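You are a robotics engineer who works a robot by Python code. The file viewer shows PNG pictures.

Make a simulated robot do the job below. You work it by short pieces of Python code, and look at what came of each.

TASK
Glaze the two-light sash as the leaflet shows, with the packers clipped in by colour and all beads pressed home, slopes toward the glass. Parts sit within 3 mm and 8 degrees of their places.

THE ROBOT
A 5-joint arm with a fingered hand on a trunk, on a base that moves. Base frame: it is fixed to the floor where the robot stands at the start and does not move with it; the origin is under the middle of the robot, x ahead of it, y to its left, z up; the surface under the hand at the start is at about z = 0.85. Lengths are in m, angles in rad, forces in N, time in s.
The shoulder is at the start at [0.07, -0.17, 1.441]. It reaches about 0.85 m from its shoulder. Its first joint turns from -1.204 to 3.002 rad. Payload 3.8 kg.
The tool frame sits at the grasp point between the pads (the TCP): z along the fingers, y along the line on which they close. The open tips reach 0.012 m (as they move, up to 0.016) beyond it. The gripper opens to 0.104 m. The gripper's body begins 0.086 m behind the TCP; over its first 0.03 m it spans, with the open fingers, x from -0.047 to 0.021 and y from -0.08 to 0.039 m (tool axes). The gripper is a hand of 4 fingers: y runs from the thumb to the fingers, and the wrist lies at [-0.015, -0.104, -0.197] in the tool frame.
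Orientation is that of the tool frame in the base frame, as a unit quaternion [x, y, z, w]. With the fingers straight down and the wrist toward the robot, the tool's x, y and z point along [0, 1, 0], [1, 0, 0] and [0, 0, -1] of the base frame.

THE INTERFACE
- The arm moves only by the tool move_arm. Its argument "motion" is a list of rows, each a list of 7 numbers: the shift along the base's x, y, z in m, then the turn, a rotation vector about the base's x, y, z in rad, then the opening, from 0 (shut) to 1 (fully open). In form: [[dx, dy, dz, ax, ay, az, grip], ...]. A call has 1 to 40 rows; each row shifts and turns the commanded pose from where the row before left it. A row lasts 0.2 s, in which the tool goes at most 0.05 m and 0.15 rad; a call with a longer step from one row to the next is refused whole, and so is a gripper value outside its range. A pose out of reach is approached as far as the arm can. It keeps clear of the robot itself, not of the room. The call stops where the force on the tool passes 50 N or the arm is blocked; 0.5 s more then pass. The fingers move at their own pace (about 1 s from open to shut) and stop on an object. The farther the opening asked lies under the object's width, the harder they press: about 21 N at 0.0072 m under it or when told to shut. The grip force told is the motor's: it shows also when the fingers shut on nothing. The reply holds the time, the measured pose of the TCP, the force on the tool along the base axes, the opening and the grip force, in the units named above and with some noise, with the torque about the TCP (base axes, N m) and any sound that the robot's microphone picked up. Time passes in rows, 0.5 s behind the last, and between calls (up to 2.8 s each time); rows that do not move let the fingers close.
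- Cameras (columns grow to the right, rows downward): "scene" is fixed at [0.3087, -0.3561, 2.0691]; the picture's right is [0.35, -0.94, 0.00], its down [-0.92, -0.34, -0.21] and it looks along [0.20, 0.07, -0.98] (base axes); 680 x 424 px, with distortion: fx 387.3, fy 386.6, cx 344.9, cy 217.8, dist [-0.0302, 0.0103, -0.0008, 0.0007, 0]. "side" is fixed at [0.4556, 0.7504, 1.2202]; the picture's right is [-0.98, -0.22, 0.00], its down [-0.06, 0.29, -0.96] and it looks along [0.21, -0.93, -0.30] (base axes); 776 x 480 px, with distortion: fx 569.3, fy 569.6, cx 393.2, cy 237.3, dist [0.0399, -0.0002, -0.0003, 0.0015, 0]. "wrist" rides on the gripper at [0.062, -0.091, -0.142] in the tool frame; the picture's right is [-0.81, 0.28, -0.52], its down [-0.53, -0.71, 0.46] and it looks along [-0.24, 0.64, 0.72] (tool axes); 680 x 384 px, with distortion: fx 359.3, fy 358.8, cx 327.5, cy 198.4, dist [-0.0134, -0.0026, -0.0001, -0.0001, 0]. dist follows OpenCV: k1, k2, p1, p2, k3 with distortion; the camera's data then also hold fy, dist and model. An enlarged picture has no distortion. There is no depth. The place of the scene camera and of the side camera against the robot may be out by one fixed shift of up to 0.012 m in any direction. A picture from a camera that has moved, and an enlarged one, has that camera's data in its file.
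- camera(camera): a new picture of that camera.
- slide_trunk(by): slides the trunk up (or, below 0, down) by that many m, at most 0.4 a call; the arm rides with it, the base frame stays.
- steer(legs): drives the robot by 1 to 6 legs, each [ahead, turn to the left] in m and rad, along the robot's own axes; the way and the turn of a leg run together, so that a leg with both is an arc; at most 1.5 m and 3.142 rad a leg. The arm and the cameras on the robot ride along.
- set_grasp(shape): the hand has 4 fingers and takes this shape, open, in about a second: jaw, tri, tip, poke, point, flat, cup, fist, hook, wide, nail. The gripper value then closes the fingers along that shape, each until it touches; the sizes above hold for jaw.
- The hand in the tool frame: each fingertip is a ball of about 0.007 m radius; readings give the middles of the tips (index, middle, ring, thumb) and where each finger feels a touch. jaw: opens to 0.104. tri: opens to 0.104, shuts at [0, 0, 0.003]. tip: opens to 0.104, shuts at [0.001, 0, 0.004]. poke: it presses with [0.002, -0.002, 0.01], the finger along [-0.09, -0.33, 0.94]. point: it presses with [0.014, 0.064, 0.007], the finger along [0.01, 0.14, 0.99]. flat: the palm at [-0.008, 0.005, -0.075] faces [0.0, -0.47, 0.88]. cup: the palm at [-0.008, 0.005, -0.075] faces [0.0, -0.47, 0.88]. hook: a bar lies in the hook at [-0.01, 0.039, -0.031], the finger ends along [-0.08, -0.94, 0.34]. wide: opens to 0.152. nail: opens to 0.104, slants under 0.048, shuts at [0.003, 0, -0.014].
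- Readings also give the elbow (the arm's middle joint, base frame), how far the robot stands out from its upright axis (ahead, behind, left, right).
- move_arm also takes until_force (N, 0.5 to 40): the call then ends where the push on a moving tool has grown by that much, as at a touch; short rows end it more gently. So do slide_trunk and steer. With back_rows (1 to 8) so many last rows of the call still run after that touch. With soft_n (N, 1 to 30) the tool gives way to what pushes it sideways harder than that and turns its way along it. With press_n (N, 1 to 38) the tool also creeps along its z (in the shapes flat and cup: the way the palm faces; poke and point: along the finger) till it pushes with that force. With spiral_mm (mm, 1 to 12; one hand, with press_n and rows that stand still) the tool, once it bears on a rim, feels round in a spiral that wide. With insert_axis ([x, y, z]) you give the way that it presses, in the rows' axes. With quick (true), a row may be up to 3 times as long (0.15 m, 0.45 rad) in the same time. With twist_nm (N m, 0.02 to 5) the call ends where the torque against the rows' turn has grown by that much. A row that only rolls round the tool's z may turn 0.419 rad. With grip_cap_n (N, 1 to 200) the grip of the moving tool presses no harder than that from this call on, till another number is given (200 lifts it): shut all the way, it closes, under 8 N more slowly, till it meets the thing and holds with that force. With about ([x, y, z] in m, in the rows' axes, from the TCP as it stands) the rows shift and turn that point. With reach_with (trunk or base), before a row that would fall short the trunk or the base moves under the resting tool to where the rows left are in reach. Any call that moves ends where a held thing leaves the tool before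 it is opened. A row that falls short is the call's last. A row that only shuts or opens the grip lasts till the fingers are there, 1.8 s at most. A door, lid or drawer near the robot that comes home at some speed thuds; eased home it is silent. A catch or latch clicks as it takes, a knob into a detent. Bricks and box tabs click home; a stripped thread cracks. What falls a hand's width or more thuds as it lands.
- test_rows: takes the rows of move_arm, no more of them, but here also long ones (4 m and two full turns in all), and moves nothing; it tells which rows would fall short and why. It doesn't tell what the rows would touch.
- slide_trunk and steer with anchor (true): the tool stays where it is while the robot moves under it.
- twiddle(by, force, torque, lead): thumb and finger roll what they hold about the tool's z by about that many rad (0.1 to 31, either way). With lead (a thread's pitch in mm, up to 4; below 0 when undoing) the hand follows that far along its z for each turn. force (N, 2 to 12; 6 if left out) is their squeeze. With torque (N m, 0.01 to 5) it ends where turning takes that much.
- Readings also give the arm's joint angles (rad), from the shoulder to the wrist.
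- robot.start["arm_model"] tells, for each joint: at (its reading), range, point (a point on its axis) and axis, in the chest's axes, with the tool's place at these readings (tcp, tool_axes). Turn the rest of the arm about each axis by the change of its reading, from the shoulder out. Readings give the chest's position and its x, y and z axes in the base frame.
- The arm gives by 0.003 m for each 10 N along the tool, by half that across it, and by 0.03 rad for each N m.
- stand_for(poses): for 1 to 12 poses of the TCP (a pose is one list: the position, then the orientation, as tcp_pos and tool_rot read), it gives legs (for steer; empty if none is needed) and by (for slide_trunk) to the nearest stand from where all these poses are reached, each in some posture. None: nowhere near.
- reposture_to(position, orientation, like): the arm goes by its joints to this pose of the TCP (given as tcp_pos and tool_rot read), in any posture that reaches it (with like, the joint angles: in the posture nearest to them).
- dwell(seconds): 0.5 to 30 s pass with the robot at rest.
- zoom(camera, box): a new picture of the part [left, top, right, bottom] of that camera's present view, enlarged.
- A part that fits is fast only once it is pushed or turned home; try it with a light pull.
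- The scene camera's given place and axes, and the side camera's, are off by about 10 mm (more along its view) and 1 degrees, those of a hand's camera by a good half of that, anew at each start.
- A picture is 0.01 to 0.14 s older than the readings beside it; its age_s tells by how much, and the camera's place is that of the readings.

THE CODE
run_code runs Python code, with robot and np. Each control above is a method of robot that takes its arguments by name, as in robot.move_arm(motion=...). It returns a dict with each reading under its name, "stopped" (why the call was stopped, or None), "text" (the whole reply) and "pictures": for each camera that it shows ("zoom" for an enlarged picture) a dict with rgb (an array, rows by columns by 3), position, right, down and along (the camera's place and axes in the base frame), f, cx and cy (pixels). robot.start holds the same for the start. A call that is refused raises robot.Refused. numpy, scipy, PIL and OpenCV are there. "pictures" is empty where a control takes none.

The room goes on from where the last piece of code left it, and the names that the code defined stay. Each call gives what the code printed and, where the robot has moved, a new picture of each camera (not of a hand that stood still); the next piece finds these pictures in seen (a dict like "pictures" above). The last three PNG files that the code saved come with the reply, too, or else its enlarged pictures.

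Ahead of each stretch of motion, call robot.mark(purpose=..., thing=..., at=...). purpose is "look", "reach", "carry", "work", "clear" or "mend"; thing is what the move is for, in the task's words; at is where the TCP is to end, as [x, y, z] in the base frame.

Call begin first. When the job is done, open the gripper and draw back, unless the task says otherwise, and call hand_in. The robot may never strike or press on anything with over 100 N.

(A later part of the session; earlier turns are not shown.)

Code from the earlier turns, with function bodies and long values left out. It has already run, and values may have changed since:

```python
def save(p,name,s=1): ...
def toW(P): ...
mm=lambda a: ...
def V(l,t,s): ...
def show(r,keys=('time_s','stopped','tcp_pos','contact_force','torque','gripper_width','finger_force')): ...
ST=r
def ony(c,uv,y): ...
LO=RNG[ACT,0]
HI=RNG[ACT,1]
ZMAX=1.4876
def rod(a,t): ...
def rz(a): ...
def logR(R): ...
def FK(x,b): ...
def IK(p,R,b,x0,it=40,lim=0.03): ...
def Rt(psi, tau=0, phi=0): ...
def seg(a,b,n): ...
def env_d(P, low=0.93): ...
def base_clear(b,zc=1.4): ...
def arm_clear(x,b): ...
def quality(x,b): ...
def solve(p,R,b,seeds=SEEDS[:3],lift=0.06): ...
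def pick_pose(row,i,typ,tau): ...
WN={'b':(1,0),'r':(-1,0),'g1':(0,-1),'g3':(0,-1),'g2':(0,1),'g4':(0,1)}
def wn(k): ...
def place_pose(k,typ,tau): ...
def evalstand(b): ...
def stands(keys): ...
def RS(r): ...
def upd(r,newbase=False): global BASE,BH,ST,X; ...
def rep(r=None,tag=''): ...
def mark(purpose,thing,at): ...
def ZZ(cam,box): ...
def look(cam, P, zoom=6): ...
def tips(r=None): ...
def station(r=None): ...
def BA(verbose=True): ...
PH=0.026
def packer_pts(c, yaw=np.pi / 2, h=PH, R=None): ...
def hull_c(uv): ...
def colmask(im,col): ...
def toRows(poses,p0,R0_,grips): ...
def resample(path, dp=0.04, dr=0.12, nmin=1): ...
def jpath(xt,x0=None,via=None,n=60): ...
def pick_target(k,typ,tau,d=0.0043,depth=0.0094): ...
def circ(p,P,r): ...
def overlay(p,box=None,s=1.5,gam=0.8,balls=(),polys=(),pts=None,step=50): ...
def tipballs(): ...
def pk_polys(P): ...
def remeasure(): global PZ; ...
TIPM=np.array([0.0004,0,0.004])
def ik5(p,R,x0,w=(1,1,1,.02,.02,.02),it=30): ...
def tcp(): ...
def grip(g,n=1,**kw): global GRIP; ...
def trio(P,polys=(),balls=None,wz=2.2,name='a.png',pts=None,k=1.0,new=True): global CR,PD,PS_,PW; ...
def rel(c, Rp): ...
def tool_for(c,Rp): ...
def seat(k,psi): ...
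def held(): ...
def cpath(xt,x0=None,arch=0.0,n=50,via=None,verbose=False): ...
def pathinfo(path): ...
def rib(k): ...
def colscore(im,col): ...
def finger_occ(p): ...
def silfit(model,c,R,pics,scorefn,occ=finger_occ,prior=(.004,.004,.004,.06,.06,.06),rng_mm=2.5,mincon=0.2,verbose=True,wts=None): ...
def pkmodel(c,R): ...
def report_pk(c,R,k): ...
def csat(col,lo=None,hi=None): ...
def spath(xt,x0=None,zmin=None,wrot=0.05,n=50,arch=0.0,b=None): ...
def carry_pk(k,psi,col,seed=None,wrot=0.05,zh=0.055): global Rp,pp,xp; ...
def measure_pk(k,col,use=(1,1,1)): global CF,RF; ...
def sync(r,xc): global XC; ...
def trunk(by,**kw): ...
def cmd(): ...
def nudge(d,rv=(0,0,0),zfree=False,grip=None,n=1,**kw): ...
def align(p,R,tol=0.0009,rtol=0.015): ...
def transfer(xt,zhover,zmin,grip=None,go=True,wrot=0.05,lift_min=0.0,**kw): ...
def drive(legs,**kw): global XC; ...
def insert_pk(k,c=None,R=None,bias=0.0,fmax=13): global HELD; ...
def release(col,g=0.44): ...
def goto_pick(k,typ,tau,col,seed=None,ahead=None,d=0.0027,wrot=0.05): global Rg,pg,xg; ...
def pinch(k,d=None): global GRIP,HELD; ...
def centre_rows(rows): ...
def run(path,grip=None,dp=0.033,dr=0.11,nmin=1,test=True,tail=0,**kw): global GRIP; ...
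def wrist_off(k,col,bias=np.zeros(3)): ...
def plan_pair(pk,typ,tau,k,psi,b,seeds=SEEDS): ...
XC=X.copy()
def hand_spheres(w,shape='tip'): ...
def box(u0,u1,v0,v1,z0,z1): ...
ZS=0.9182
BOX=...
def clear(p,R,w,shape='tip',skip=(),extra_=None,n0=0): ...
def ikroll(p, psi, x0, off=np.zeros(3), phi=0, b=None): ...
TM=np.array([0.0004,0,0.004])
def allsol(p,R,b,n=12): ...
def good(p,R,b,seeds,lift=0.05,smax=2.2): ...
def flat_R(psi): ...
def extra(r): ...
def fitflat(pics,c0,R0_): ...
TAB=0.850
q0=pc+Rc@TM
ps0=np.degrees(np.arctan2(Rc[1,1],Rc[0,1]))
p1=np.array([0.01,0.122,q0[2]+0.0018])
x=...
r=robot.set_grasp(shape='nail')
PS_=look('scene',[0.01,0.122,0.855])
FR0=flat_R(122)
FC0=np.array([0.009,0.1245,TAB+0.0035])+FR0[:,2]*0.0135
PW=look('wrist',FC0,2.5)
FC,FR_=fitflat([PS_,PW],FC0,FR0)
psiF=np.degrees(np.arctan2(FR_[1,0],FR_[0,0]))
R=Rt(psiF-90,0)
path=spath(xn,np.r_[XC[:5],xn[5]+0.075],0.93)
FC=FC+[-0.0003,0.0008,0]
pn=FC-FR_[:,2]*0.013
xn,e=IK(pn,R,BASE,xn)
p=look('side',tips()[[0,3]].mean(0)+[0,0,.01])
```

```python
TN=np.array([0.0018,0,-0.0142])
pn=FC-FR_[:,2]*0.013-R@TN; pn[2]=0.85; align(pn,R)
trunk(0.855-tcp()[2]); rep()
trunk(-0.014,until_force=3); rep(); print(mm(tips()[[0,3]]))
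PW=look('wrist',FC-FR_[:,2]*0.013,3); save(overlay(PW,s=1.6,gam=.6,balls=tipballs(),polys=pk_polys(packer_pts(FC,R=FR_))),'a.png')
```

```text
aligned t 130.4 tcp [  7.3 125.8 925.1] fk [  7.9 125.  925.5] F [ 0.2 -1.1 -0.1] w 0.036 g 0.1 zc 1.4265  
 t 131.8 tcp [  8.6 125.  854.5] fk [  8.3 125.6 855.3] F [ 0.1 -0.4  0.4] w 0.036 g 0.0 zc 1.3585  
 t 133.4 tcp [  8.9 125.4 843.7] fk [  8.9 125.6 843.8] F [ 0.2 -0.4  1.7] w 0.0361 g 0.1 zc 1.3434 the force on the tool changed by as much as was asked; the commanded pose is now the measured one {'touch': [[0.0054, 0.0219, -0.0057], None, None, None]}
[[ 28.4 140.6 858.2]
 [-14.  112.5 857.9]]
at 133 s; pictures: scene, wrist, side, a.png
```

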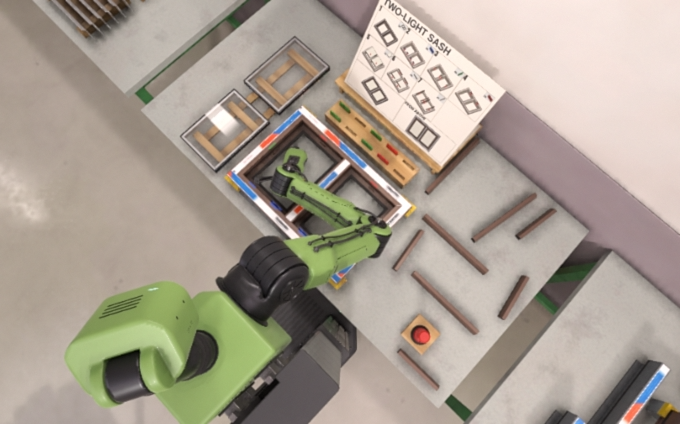

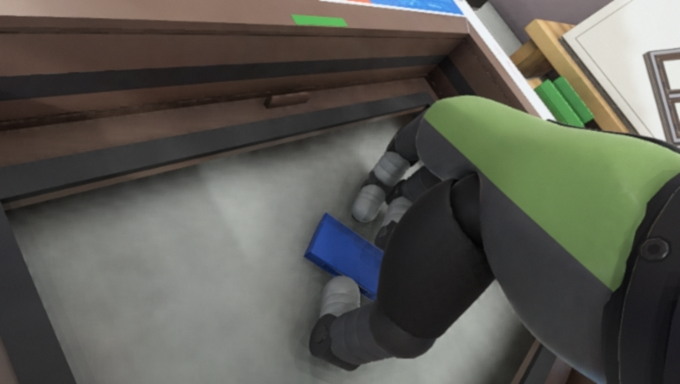

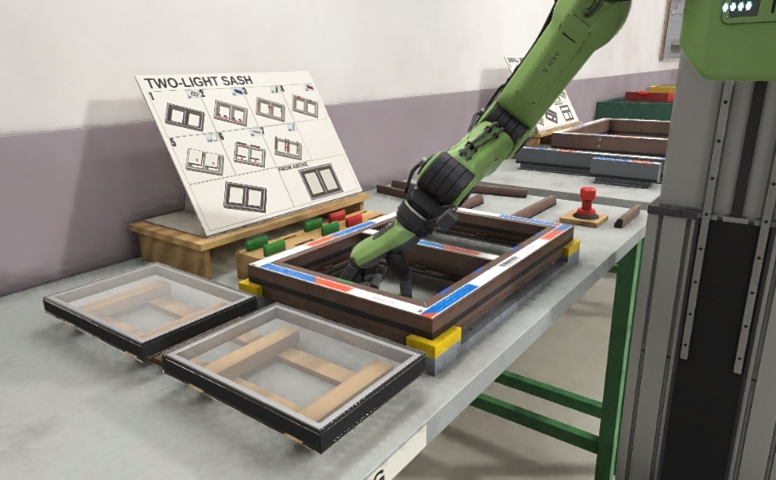

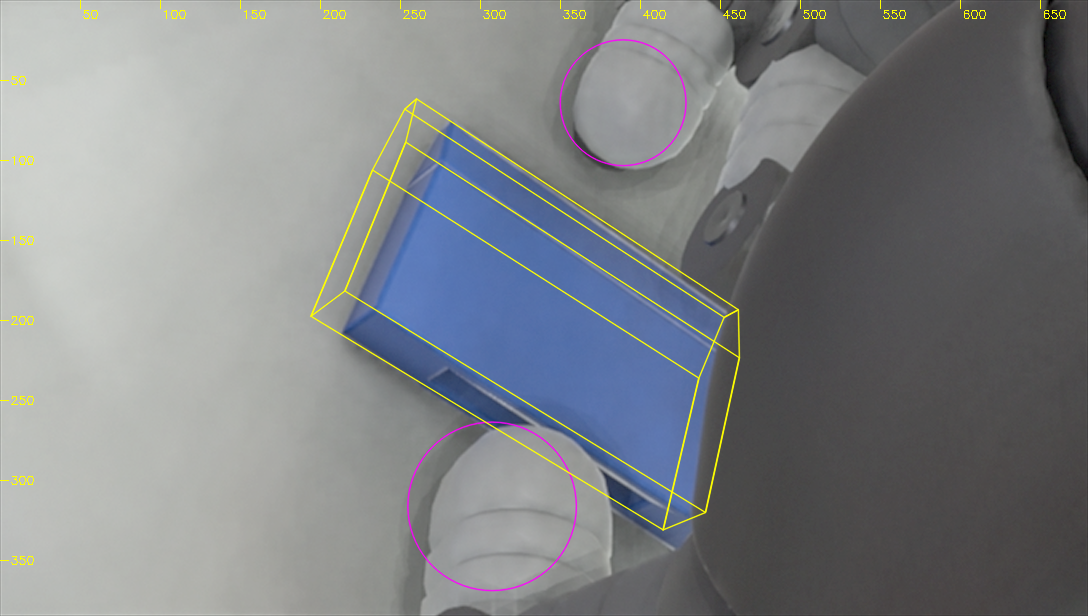

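```python
r=grip(0.0,n=8,grip_cap_n=5,press_n=3); XC=X.copy(); rep(); print(ST['fingertips'])
PW=look('wrist',FC-FR_[:,2]*0.013,3); save(overlay(PW,s=1.6,gam=.6),'a.png')
if ST['gripper_width']>0.012:
    trunk(0.010); rep(); print(ST['fingertips'])
    PW=look('wrist',FC-FR_[:,2]*0.013+[0,0,.01],3); save(overlay(PW,s=1.6,gam=.6),'b.png')
```

```text
t 136.3 tcp [  8.8 125.8 843.7] fk [  9.4 126.1 843.9] F [-0.6 -0.9  2.7] w 0.0206 g 4.5 zc 1.3433  {'touch': [[0.0025, 0.0131, -0.0111], None, None, [0.0016, -0.0123, -0.0105]]}
[[0.0026, 0.0175, -0.0142], [-0.0079, -0.0035, -0.057], [-0.0254, -0.005, -0.063], [0.0024, -0.018, -0.0146]]
 t 137.1 tcp [  9.6 125.9 851. ] fk [  9.3 125.7 851.7] F [0.2 0.5 1.2] w 0.0202 g 5.1 zc 1.3543  {'touch': [[0.0026, 0.013, -0.0102], None, None, [0.0001, -0.013, -0.0115]]}
[[0.0027, 0.0166, -0.0133], [-0.0079, -0.0035, -0.057], [-0.0254, -0.005, -0.063], [0.0024, -0.018, -0.0146]]
at 137 s; pictures: scene, wrist, side, a.png, b.png
```

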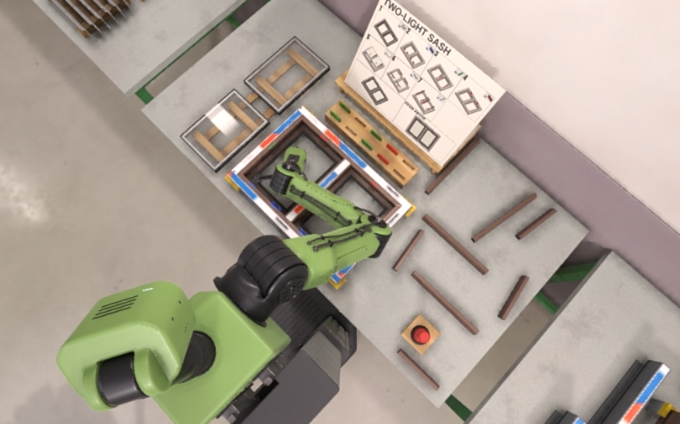

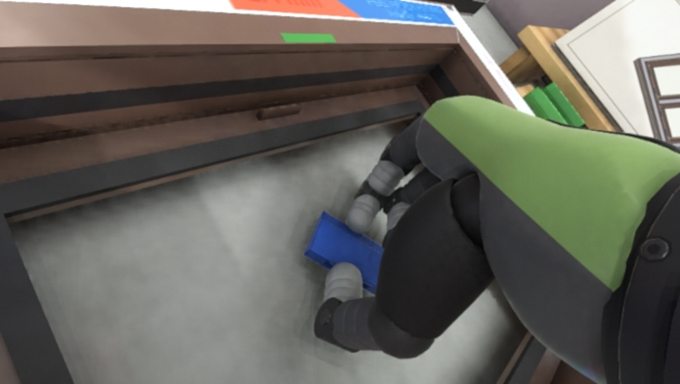

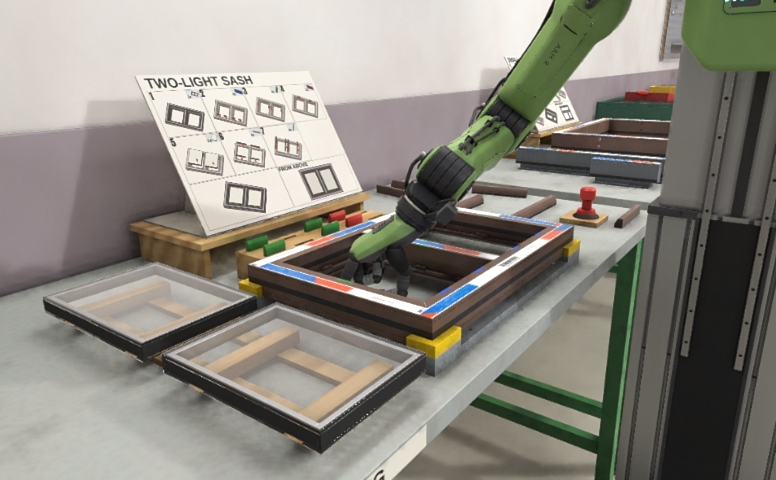

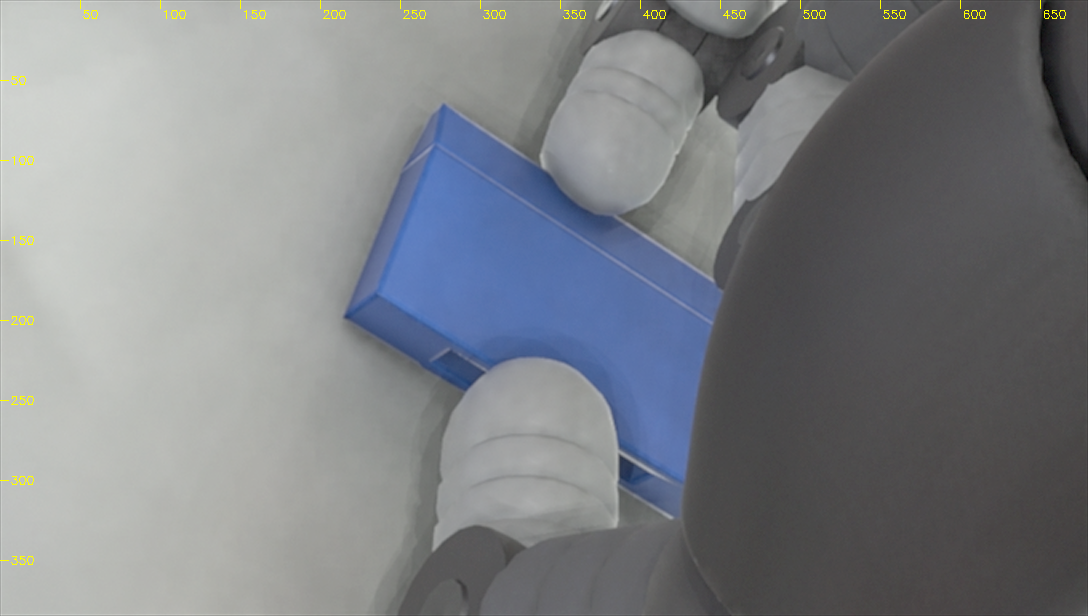

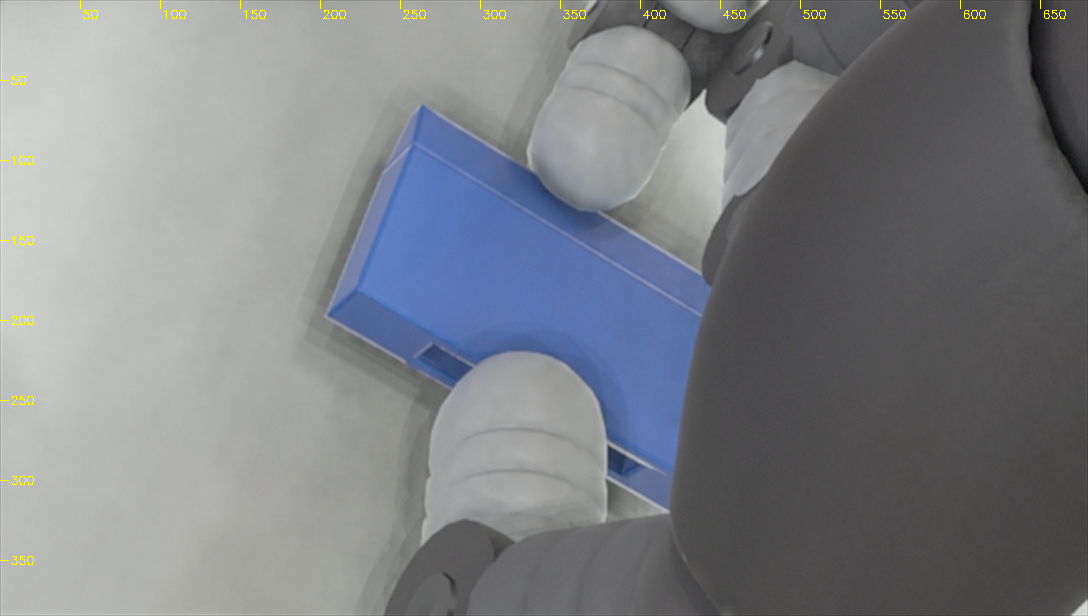

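```python
Rk0=np.array([[1,0,0],[0,0,-1],[0,1,0]]).T.astype(float)   # columns: length, thickness, ridge direction in the tool frame
Rk0=np.array([[1.,0,0],[0,0,-1.],[0,1.,0]]).T; print(np.linalg.det(Rk0))
HELD=(np.array([-0.0003,0.013,-0.0092]),Rk0)
R=Rt(8,0); cm=np.array([0.0,0.0,ZS+0.0035]); pm=cm-R@np.array([-0.0003,0,-0.0092]); xm=good(pm,R,BASE,[np.array([-0.65,0.8,2.22,-1.65,1.95,1.39])],0.02); print(xm)
mark('mend','blue packer',pm)
transfer(xm,0.02,0.927,wrot=0.15,dp=0.02,dr=0.08); print(ST['fingertips'])
c,Rk=held(); trio(c,wz=2,k=1.0)
CF,RF=silfit(pkmodel,c,Rk,[PD,PW],csat('b'),prior=(.003,.003,.002,.05,.05,.05),mincon=0.4,rng_mm=3,wts=[1,.5]); print(mm(CF-RF[:,2]*0.013),RF)
trio(c,polys=pk_polys(packer_pts(CF,R=RF)),new=False)
```

```text
1.0
[-0.6722  0.8048  2.2404 -1.643   1.9266  1.3791]
lift 0.0756 {'zmin': 0.929, 'zmax': 0.963, 'end': [-0.0, 0.3, 962.7], 'clear': 0.14, 'tilt': nan, 'jump': 0.014}
   band -5.0..5.0 mm
 t 140.4 tcp [ -0.2   0.8 962.1] fk [ -0.3   0.6 961.5] F [ 0.2 -0.7 -0.5] w 0.0199 g 4.9 zc 1.4306  {'touch': [[0.0007, 0.0126, -0.0089], None, None, [0.0009, -0.0132, -0.0096]]}
[[0.0019, 0.0179, -0.0136], [-0.0079, -0.0035, -0.057], [-0.0254, -0.005, -0.063], [0.0034, -0.0193, -0.0154]]
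fit d [ 2.3 -2.2 -0.9] rot deg [-8.3 -1.6 -1.9] [('side', 42, 0.08), ('wrist', 28, 0.07)]
[  2.1  -1.4 970. ] [[-0.1048 -0.0222  0.9943]
 [ 0.9844  0.1399  0.1068]
 [-0.1415  0.9899  0.0072]]
at 140 s; pictures: scene, wrist, side, a.png
```

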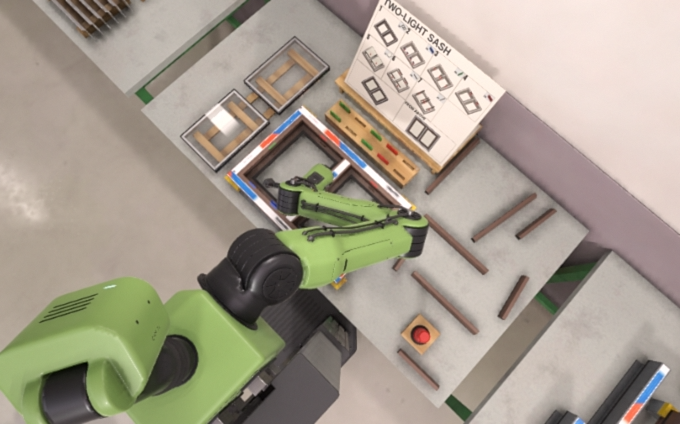

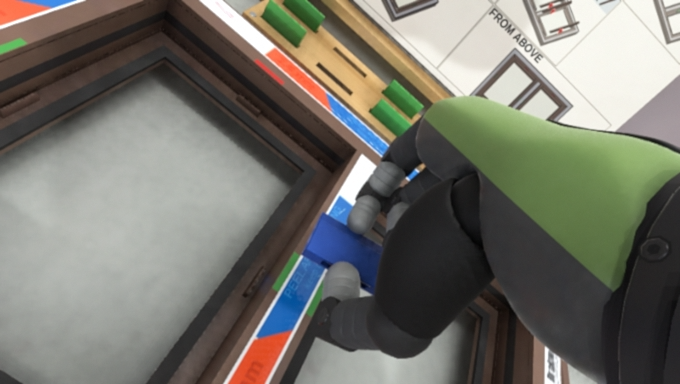

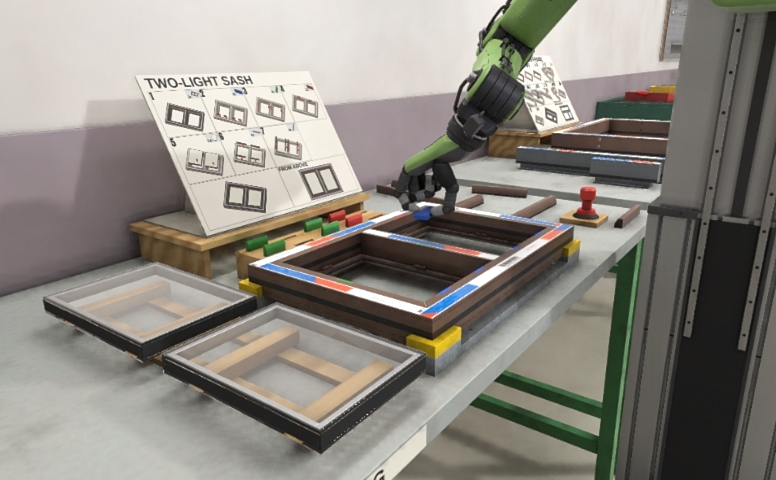

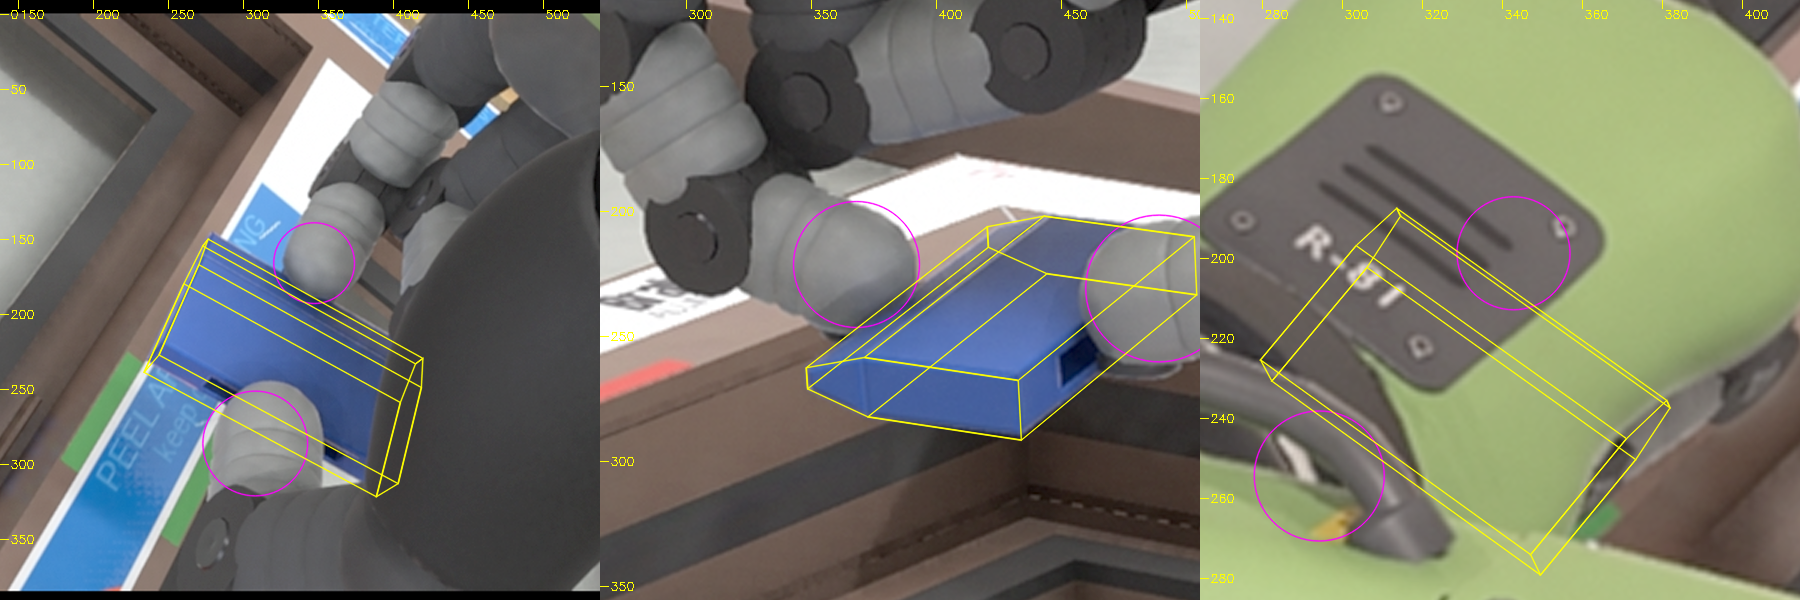

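```python
trunk(-0.042); rep()
trunk(-0.011,until_force=2.5); rep()
grip(0.36); trunk(0.05); rep()
PW=look('wrist',cm,2); PD=look('side',cm); PS_=look('scene',cm)
FR0=flat_R(96); FC,FR_=silfit(pkmodel,np.array([0.002,-0.0014,ZS+.0035])+FR0[:,2]*0.013,FR0,[PD,PW],csat('b',0.3,0.7),prior=(.004,.004,.0003,.002,.002,.08),mincon=0.3,rng_mm=3,wts=[1,.5]); print(mm(FC),FR_[:,0])
trio(cm,polys=pk_polys(packer_pts(FC,R=FR_)),new=False)
```

```text
t 141.5 tcp [ -0.3   0.3 919.1] fk [ -0.8   0.3 920. ] F [-0.1  0.8 -1.2] w 0.0199 g 4.7 zc 1.3895  {'touch': [[0.0009, 0.0131, -0.0093], None, None, [0.0015, -0.0137, -0.01]]}
 t 142.8 tcp [  1.    0.  913.3] fk [  0.6   0.2 913.5] F [-1.1  0.2  0.9] w 0.0201 g 5.2 zc 1.3823 the force on the tool changed by as much as was asked; the commanded pose is now the measured one {'touch': [[0.0009, 0.0119, -0.0083], None, None, [0.0014, -0.0129, -0.0107]]}
 t 145.4 tcp [ -0.3   0.  961.4] fk [ -0.   -0.  961.6] F [ 0.8 -0.6 -0.5] w 0.0373 g 0.0 zc 1.4317  
fit d [-0.3 -0.7 -1.1] rot deg [0.1 0.1 0.4] [('side', 78, 0.05), ('wrist', 30, 0.05)]
[ 14.6  -0.8 920.6] [-0.1114  0.9938  0.0012]
at 145 s; pictures: scene, wrist, side, a.png
```

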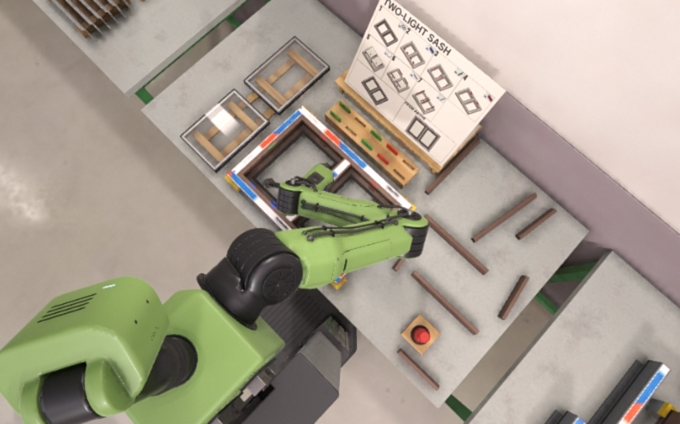

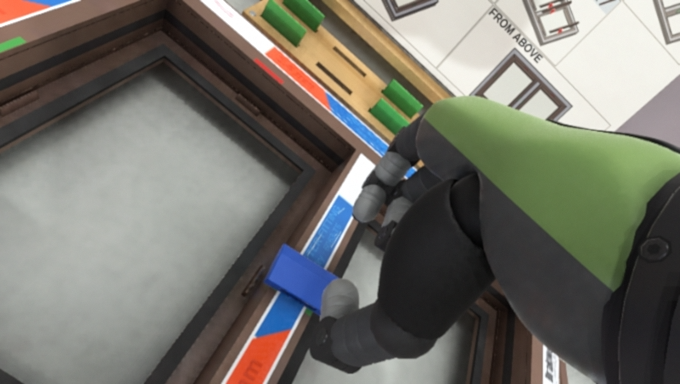

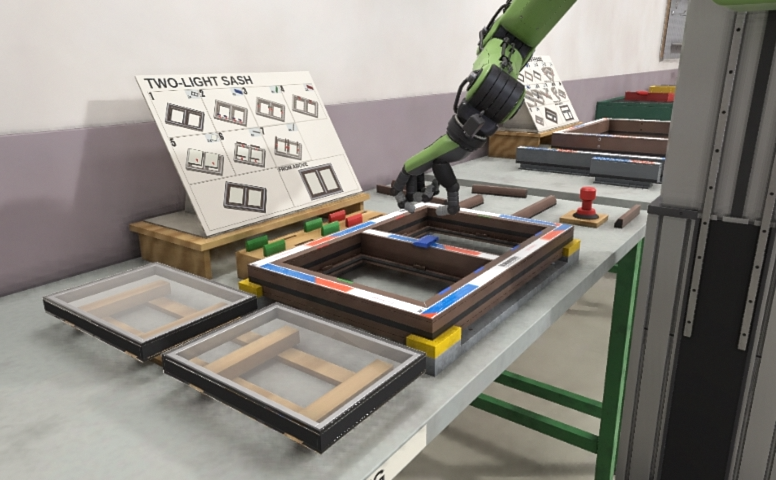

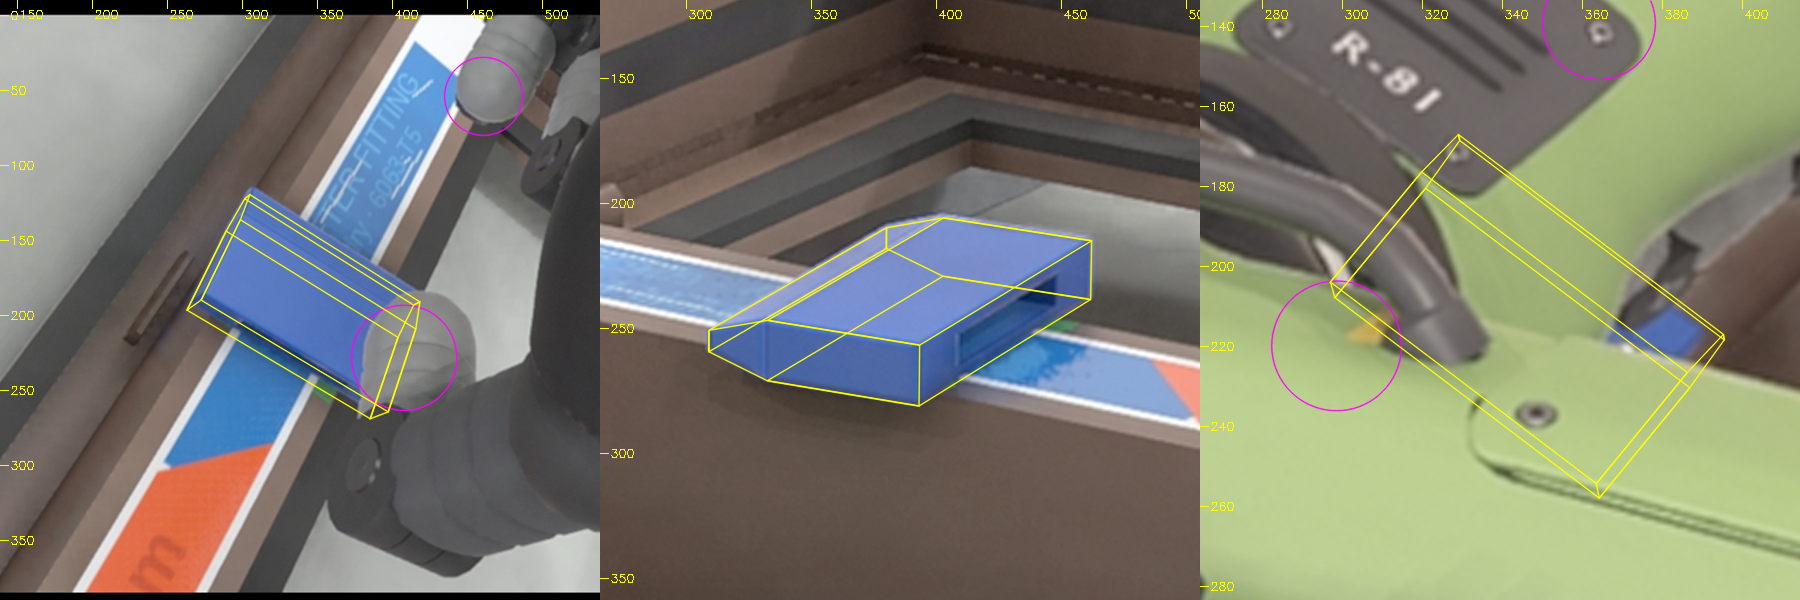

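```python
def pathinfo(path):
    F=[FK(x,BASE) for x in path]; P=np.array([f[0] for f in F]); tl=np.degrees(np.arccos(np.clip([-f[1][2,2] for f in F],-1,1)))
    return dict(zmin=float(P[:,2].min().round(3)),zmax=float(P[:,2].max().round(3)),end=mm(P[-1]).tolist(),clear=float(round(min(arm_clear(x,BASE) for x in path[::3]),3)),tilt=float(tl.max().round(1)),jump=float(np.abs(np.diff(path,axis=0)).max().round(3)))
FC=np.array([0.0135,0.0015,ZS+0.0035]); psiF=96.4; FR_=flat_R(psiF)
R=Rt(psiF,42); pf=FC-FR_[:,2]*0.0105+[0,0,0.0012]-R@TM; xf=good(pf,R,BASE,[np.array([-1.0,1.24,1.47,0.68,1.65,1.4])],0.03); print(xf,clear(pf,R,0.058))
mark('mend','blue packer',pf)
r=robot.set_grasp(shape='tip'); upd(r); GRIP=1.0
transfer(xf,0.03,0.95,grip=0.58)
PS_=look('scene',cm); PD=look('side',cm); PW=look('wrist',cm,2)
FC,FR_=silfit(pkmodel,FC,FR_,[PD,PS_],csat('b',0.3,0.7),prior=(.004,.004,.0003,.002,.002,.08),mincon=0.3,rng_mm=3); print(mm(FC),FR_[:,0])
trio(cm,polys=pk_polys(packer_pts(FC,R=FR_)),new=False,k=1.2)
```

```text
[-1.0252  1.3208  1.4308  0.8051  1.6565  1.3761] [('mull', (6.9, 14)), ('lipM', (36.6, 18)), ('far', (51.8, 26))]
lift 0.0 {'zmin': 0.949, 'zmax': 0.982, 'end': [6.0, 0.7, 981.5], 'clear': 0.127, 'tilt': 42.2, 'jump': 0.064}
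   band -1.5..2.5 mm
 t 150.5 tcp [  6.7   1.7 982.2] fk [  6.3   0.5 982.2] F [-0.3  0.3  0.1] w 0.0615 g 0.0 zc 1.4331  
fit d [-0.5  0.6  0.2] rot deg [ 0.   0.  -0.3] [('side', 76, 0.07), ('scene', 49, 0.1)]
[ 13.    2.1 921.9] [-0.106   0.9944  0.0005]
at 150 s; pictures: scene, wrist, side, a.png
```

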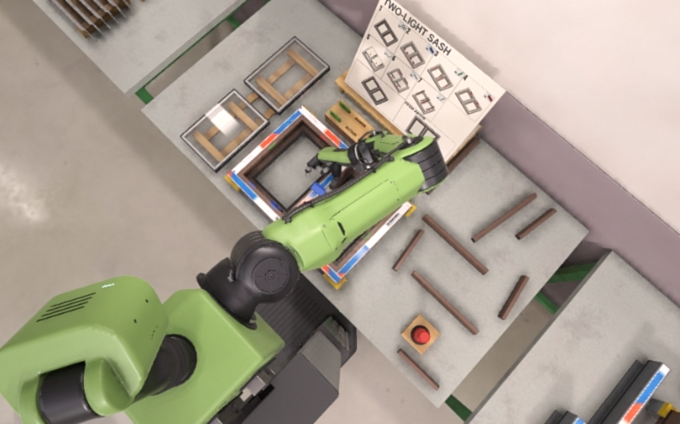

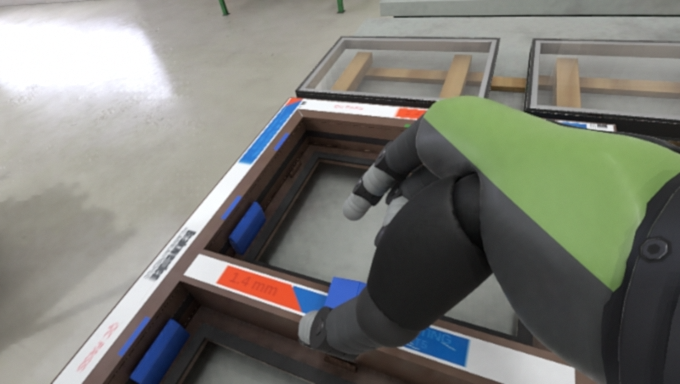

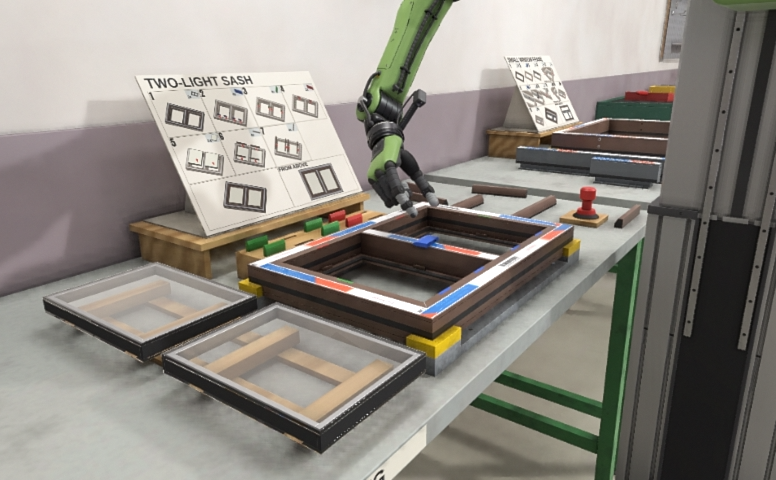

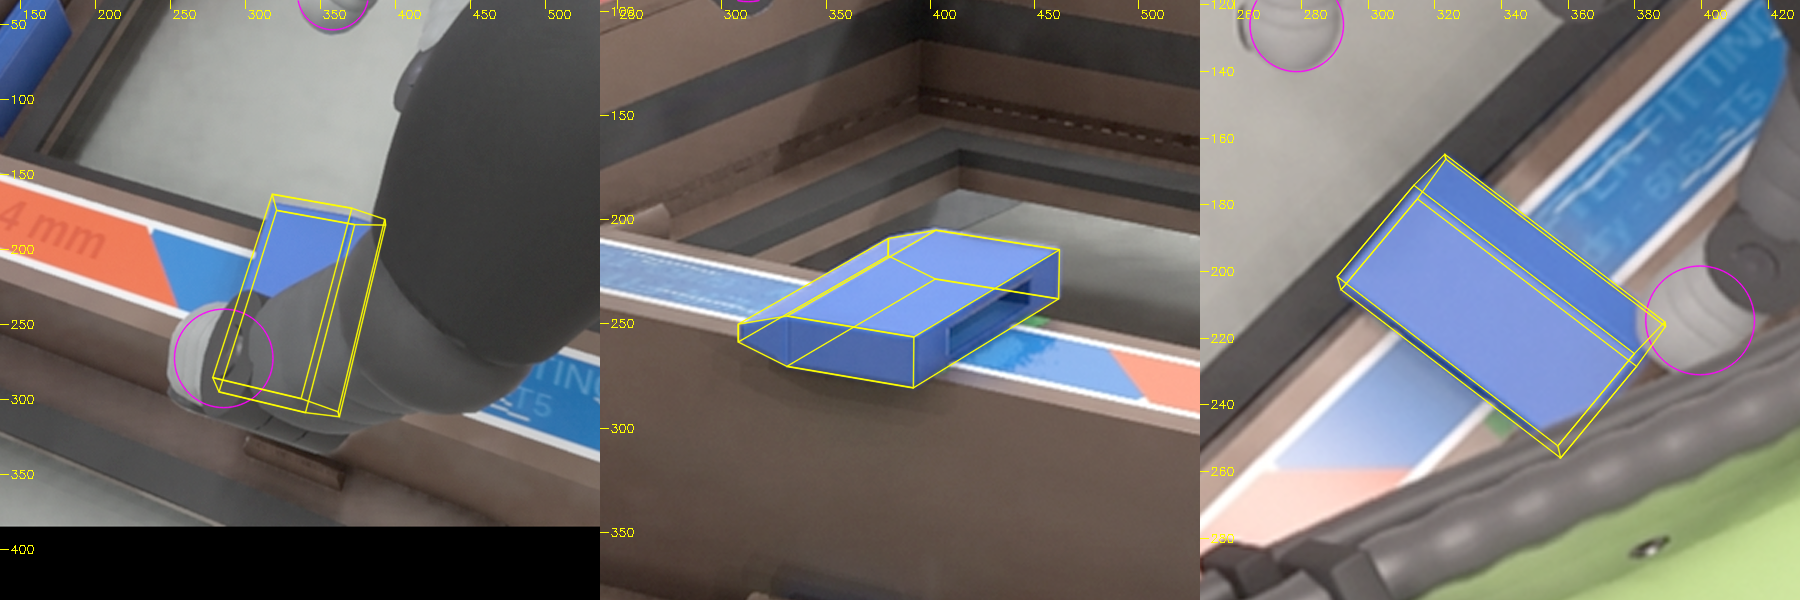

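```python
pf=FC-FR_[:,2]*0.0105+[0,0,0.0006]-R@TM; align(pf,R,tol=0.0015)
trunk(pf[2]-cmd()[0][2]); rep(); print(mm(tips()[[0,3]]))
grip(0.32,grip_cap_n=200); rep(); assert 0.033<ST['gripper_width']<0.042
HELD=rel(FC,FR_)
cs=np.array([0.237,0.073,0.898+PH])
for ps in(60,55,65):
    Rs_=rz(np.radians(ps)); ps_,Rr_=tool_for(cs,Rs_); xs_=good(ps_,Rr_,BASE,[np.array([-0.53,1.19,1.75,-1.29,0.84,1.32])],0.04); print(ps,xs_,clear(ps_,Rr_,0.056))
Rs_=rz(np.radians(60)); ps_,Rr_=tool_for(cs,Rs_); xs_=good(ps_,Rr_,BASE,[np.array([-0.53,1.19,1.75,-1.29,0.84,1.32])],0.04)
path=transfer(xs_,0.04,0.96,go=False); print(min(clear(*FK(x,BASE)[:2],0.04)[0][1][0] for x in path))
```

```text
t 151.7 tcp [  6.3   0.8 925. ] fk [  6.7   0.7 925.3] F [0.1 0.3 0. ] w 0.0615 g 0.2 zc 1.3756  
[[ -0.8  37.1 922.3]
 [  8.7 -37.5 922. ]]
 t 153.0 tcp [  6.4   0.7 924.7] fk [  6.7   0.7 925.1] F [-0.6  0.8  0. ] w 0.0365 g 14.5 zc 1.3755  {'touch': [[-0.0004, 0.021, 0.0037], None, None, [-0.0006, -0.0233, 0.0024]]}
60 [-0.4906  1.1414  1.708  -1.2441  0.8017  1.3306] [('rack', (8.9, 0)), ('far', (20.1, 23)), ('stand', (35.8, 0))]
55 [-0.4015  1.0842  1.6791 -1.3253  0.7525  1.3298] [('rack', (8.9, 0)), ('far', (19.6, 21)), ('stand', (33.3, 0))]
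65 [-0.6047  1.2316  1.7406 -1.1648  0.8912  1.3276] [('rack', (8.9, 0)), ('far', (20.7, 23)), ('stand', (38.4, 0))]
lift 0.0351 {'zmin': 0.959, 'zmax': 0.998, 'end': [234.0, 73.9, 997.7], 'clear': 0.112, 'tilt': 48.0, 'jump': 0.067}
27.0
at 153 s; pictures: scene, wrist, side
```

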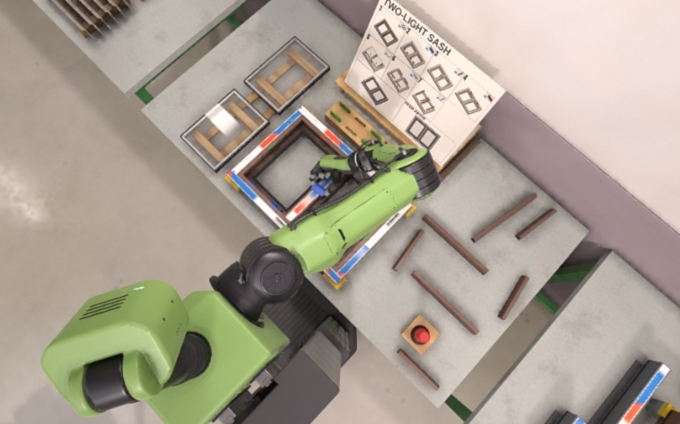

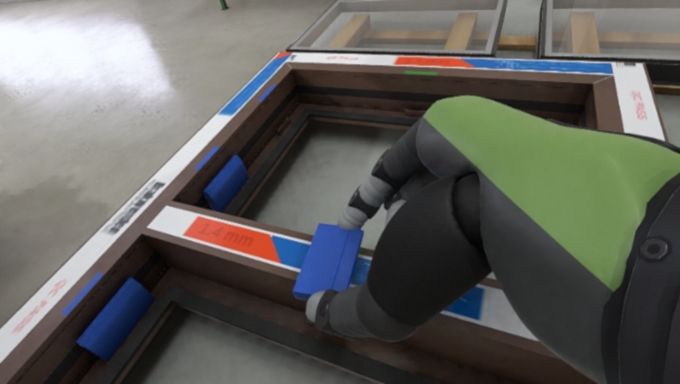

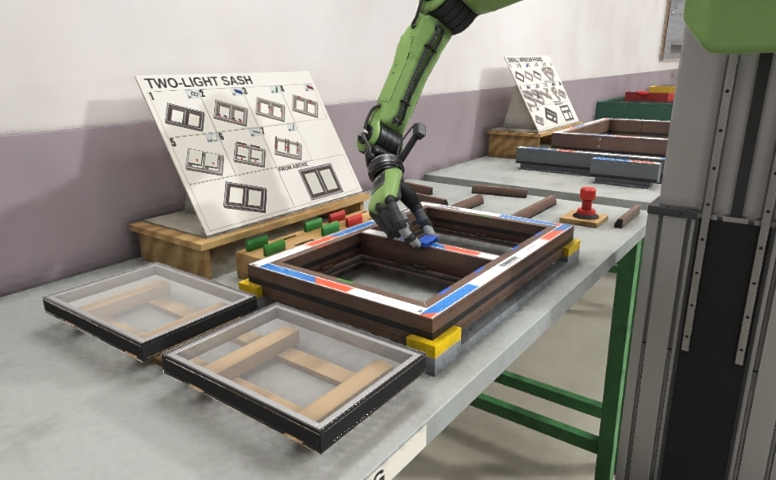

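```python
mark('mend','blue packer',ps_)
transfer(xs_,0.04,0.96); trunk(ps_[2]+0.012-cmd()[0][2]); rep()
c,Rk=held(); trio(c-[0,0,.012],wz=2)
CF,RF=silfit(pkmodel,c,Rk,[PD,PS_,PW],csat('b'),prior=(.003,.003,.002,.05,.05,.05),mincon=0.4,rng_mm=3,wts=[1,1,.4]); print(mm(CF-RF[:,2]*PH),RF)
trio(c-[0,0,.012],polys=pk_polys(packer_pts(CF,R=RF)),new=False)
```

```text
lift 0.0351 {'zmin': 0.959, 'zmax': 0.998, 'end': [234.0, 73.9, 997.7], 'clear': 0.112, 'tilt': 48.0, 'jump': 0.067}
   band -2.0..2.0 mm
 t 159.0 tcp [236.3  73.7 999. ] fk [234.9  73.5 999.4] F [-0.4 -1.1  0.7] w 0.0379 g 13.4 zc 1.4116  {'touch': [[-0.0005, 0.0207, 0.0044], None, None, [-0.0005, -0.023, 0.0031]]}
 t 160.3 tcp [235.3  74.7 929.4] fk [234.8  73.6 929.5] F [-0.   0.5  0.4] w 0.0379 g 13.3 zc 1.3415  {'touch': [[-0.0008, 0.0211, 0.0037], None, None, [-0.0007, -0.0235, 0.0029]]}
fit d [-0.7 -1.2  0.5] rot deg [-3.9 -5.1 -0.1] [('side', 44, 0.11), ('scene', 28, 0.12), ('wrist', 45, 0.12)]
[239.7  70.3 910.6] [[ 0.5009 -0.8607 -0.0908]
 [ 0.8654  0.4965  0.0676]
 [-0.0131 -0.1124  0.9936]]
at 160 s; pictures: scene, wrist, side, a.png
```

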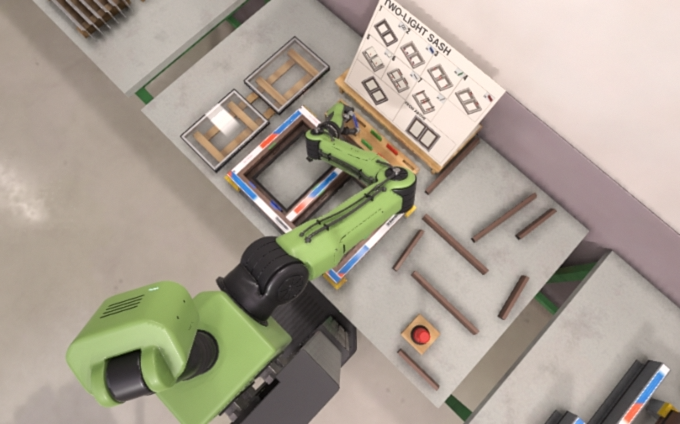

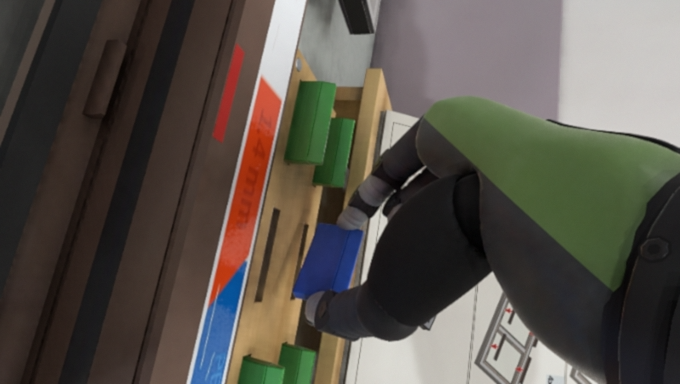

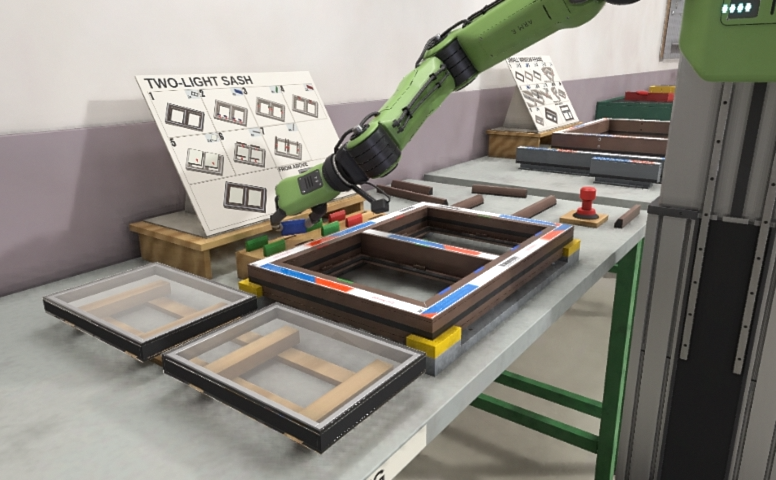

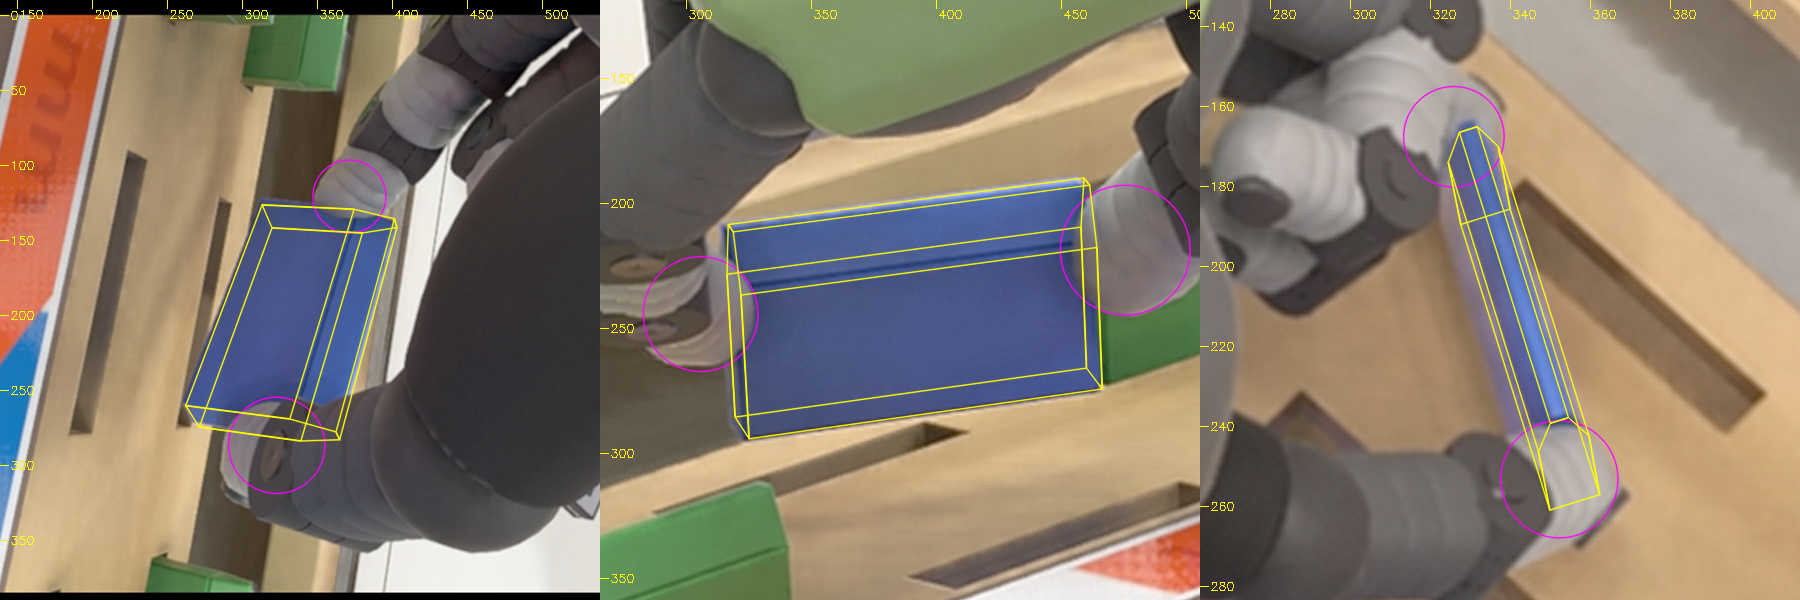

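```python
import inspect
print(BOX,WN,HELD,TIPM,ZMAX,LO,HI)
c,Rk=held(); print(mm(c),Rk.round(3))
trio(c-[0,0,.015],polys=pk_polys(packer_pts(c,R=Rk)))
```

```text
{'near': array([[-0.165 , -0.2405,  0.85  ],
       [-0.1293,  0.2405,  0.9182]]), 'far': array([[ 0.1293, -0.2405,  0.85  ],
       [ 0.165 ,  0.2405,  0.9182]]), 'left': array([[-0.165 ,  0.2044,  0.87  ],
       [ 0.165 ,  0.2405,  0.9182]]), 'right': array([[-0.165 , -0.2405,  0.87  ],
       [ 0.165 , -0.2043,  0.9182]]), 'mull': array([[-0.13  , -0.0148,  0.87  ],
       [ 0.13  ,  0.015 ,  0.9182]]), 'lipN': array([[-0.13  , -0.21  ,  0.85  ],
       [-0.105 ,  0.21  ,  0.8787]]), 'lipF': array([[ 0.105 , -0.21  ,  0.85  ],
       [ 0.13  ,  0.21  ,  0.8787]]), 'lipL': array([[-0.13  ,  0.181 ,  0.87  ],
       [ 0.13  ,  0.21  ,  0.8787]]), 'lipM': array([[-0.13  , -0.039 ,  0.87  ],
       [ 0.13  ,  0.039 ,  0.8787]]), 'lipR': array([[-0.13  , -0.21  ,  0.87  ],
       [ 0.13  , -0.18  ,  0.8787]]), 'rack': array([[ 0.193, -0.175,  0.85 ],
       [ 0.281,  0.175,  0.898]]), 'stand': array([[ 0.297, -0.226,  0.85 ],
       [ 0.5  ,  0.226,  0.919]]), 'table': array([[-0.216 , -0.7   ,  0.8   ],
       [ 0.522 ,  0.68  ,  0.8505]])} {'b': (1, 0), 'r': (-1, 0), 'g1': (0, -1), 'g3': (0, -1), 'g2': (0, 1), 'g4': (0, 1)} (array([-0.0069,  0.0007, -0.0021]), array([[-0.0038,  0.6697, -0.7426],
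       [ 1.    , -0.002 , -0.007 ],
       [-0.0062, -0.7426, -0.6697]])) [0.0004 0.     0.004 ] 1.4876 [-1.1519 -0.4014  0.0349 -2.0071 -3.002 ] [2.9671 2.5656 2.5133 2.0071 3.002 ]
[238.   73.2 936. ] [[ 0.499 -0.867 -0.002]
 [ 0.867  0.499 -0.001]
 [ 0.002 -0.002  1.   ]]
at 160 s; pictures: a.png
```

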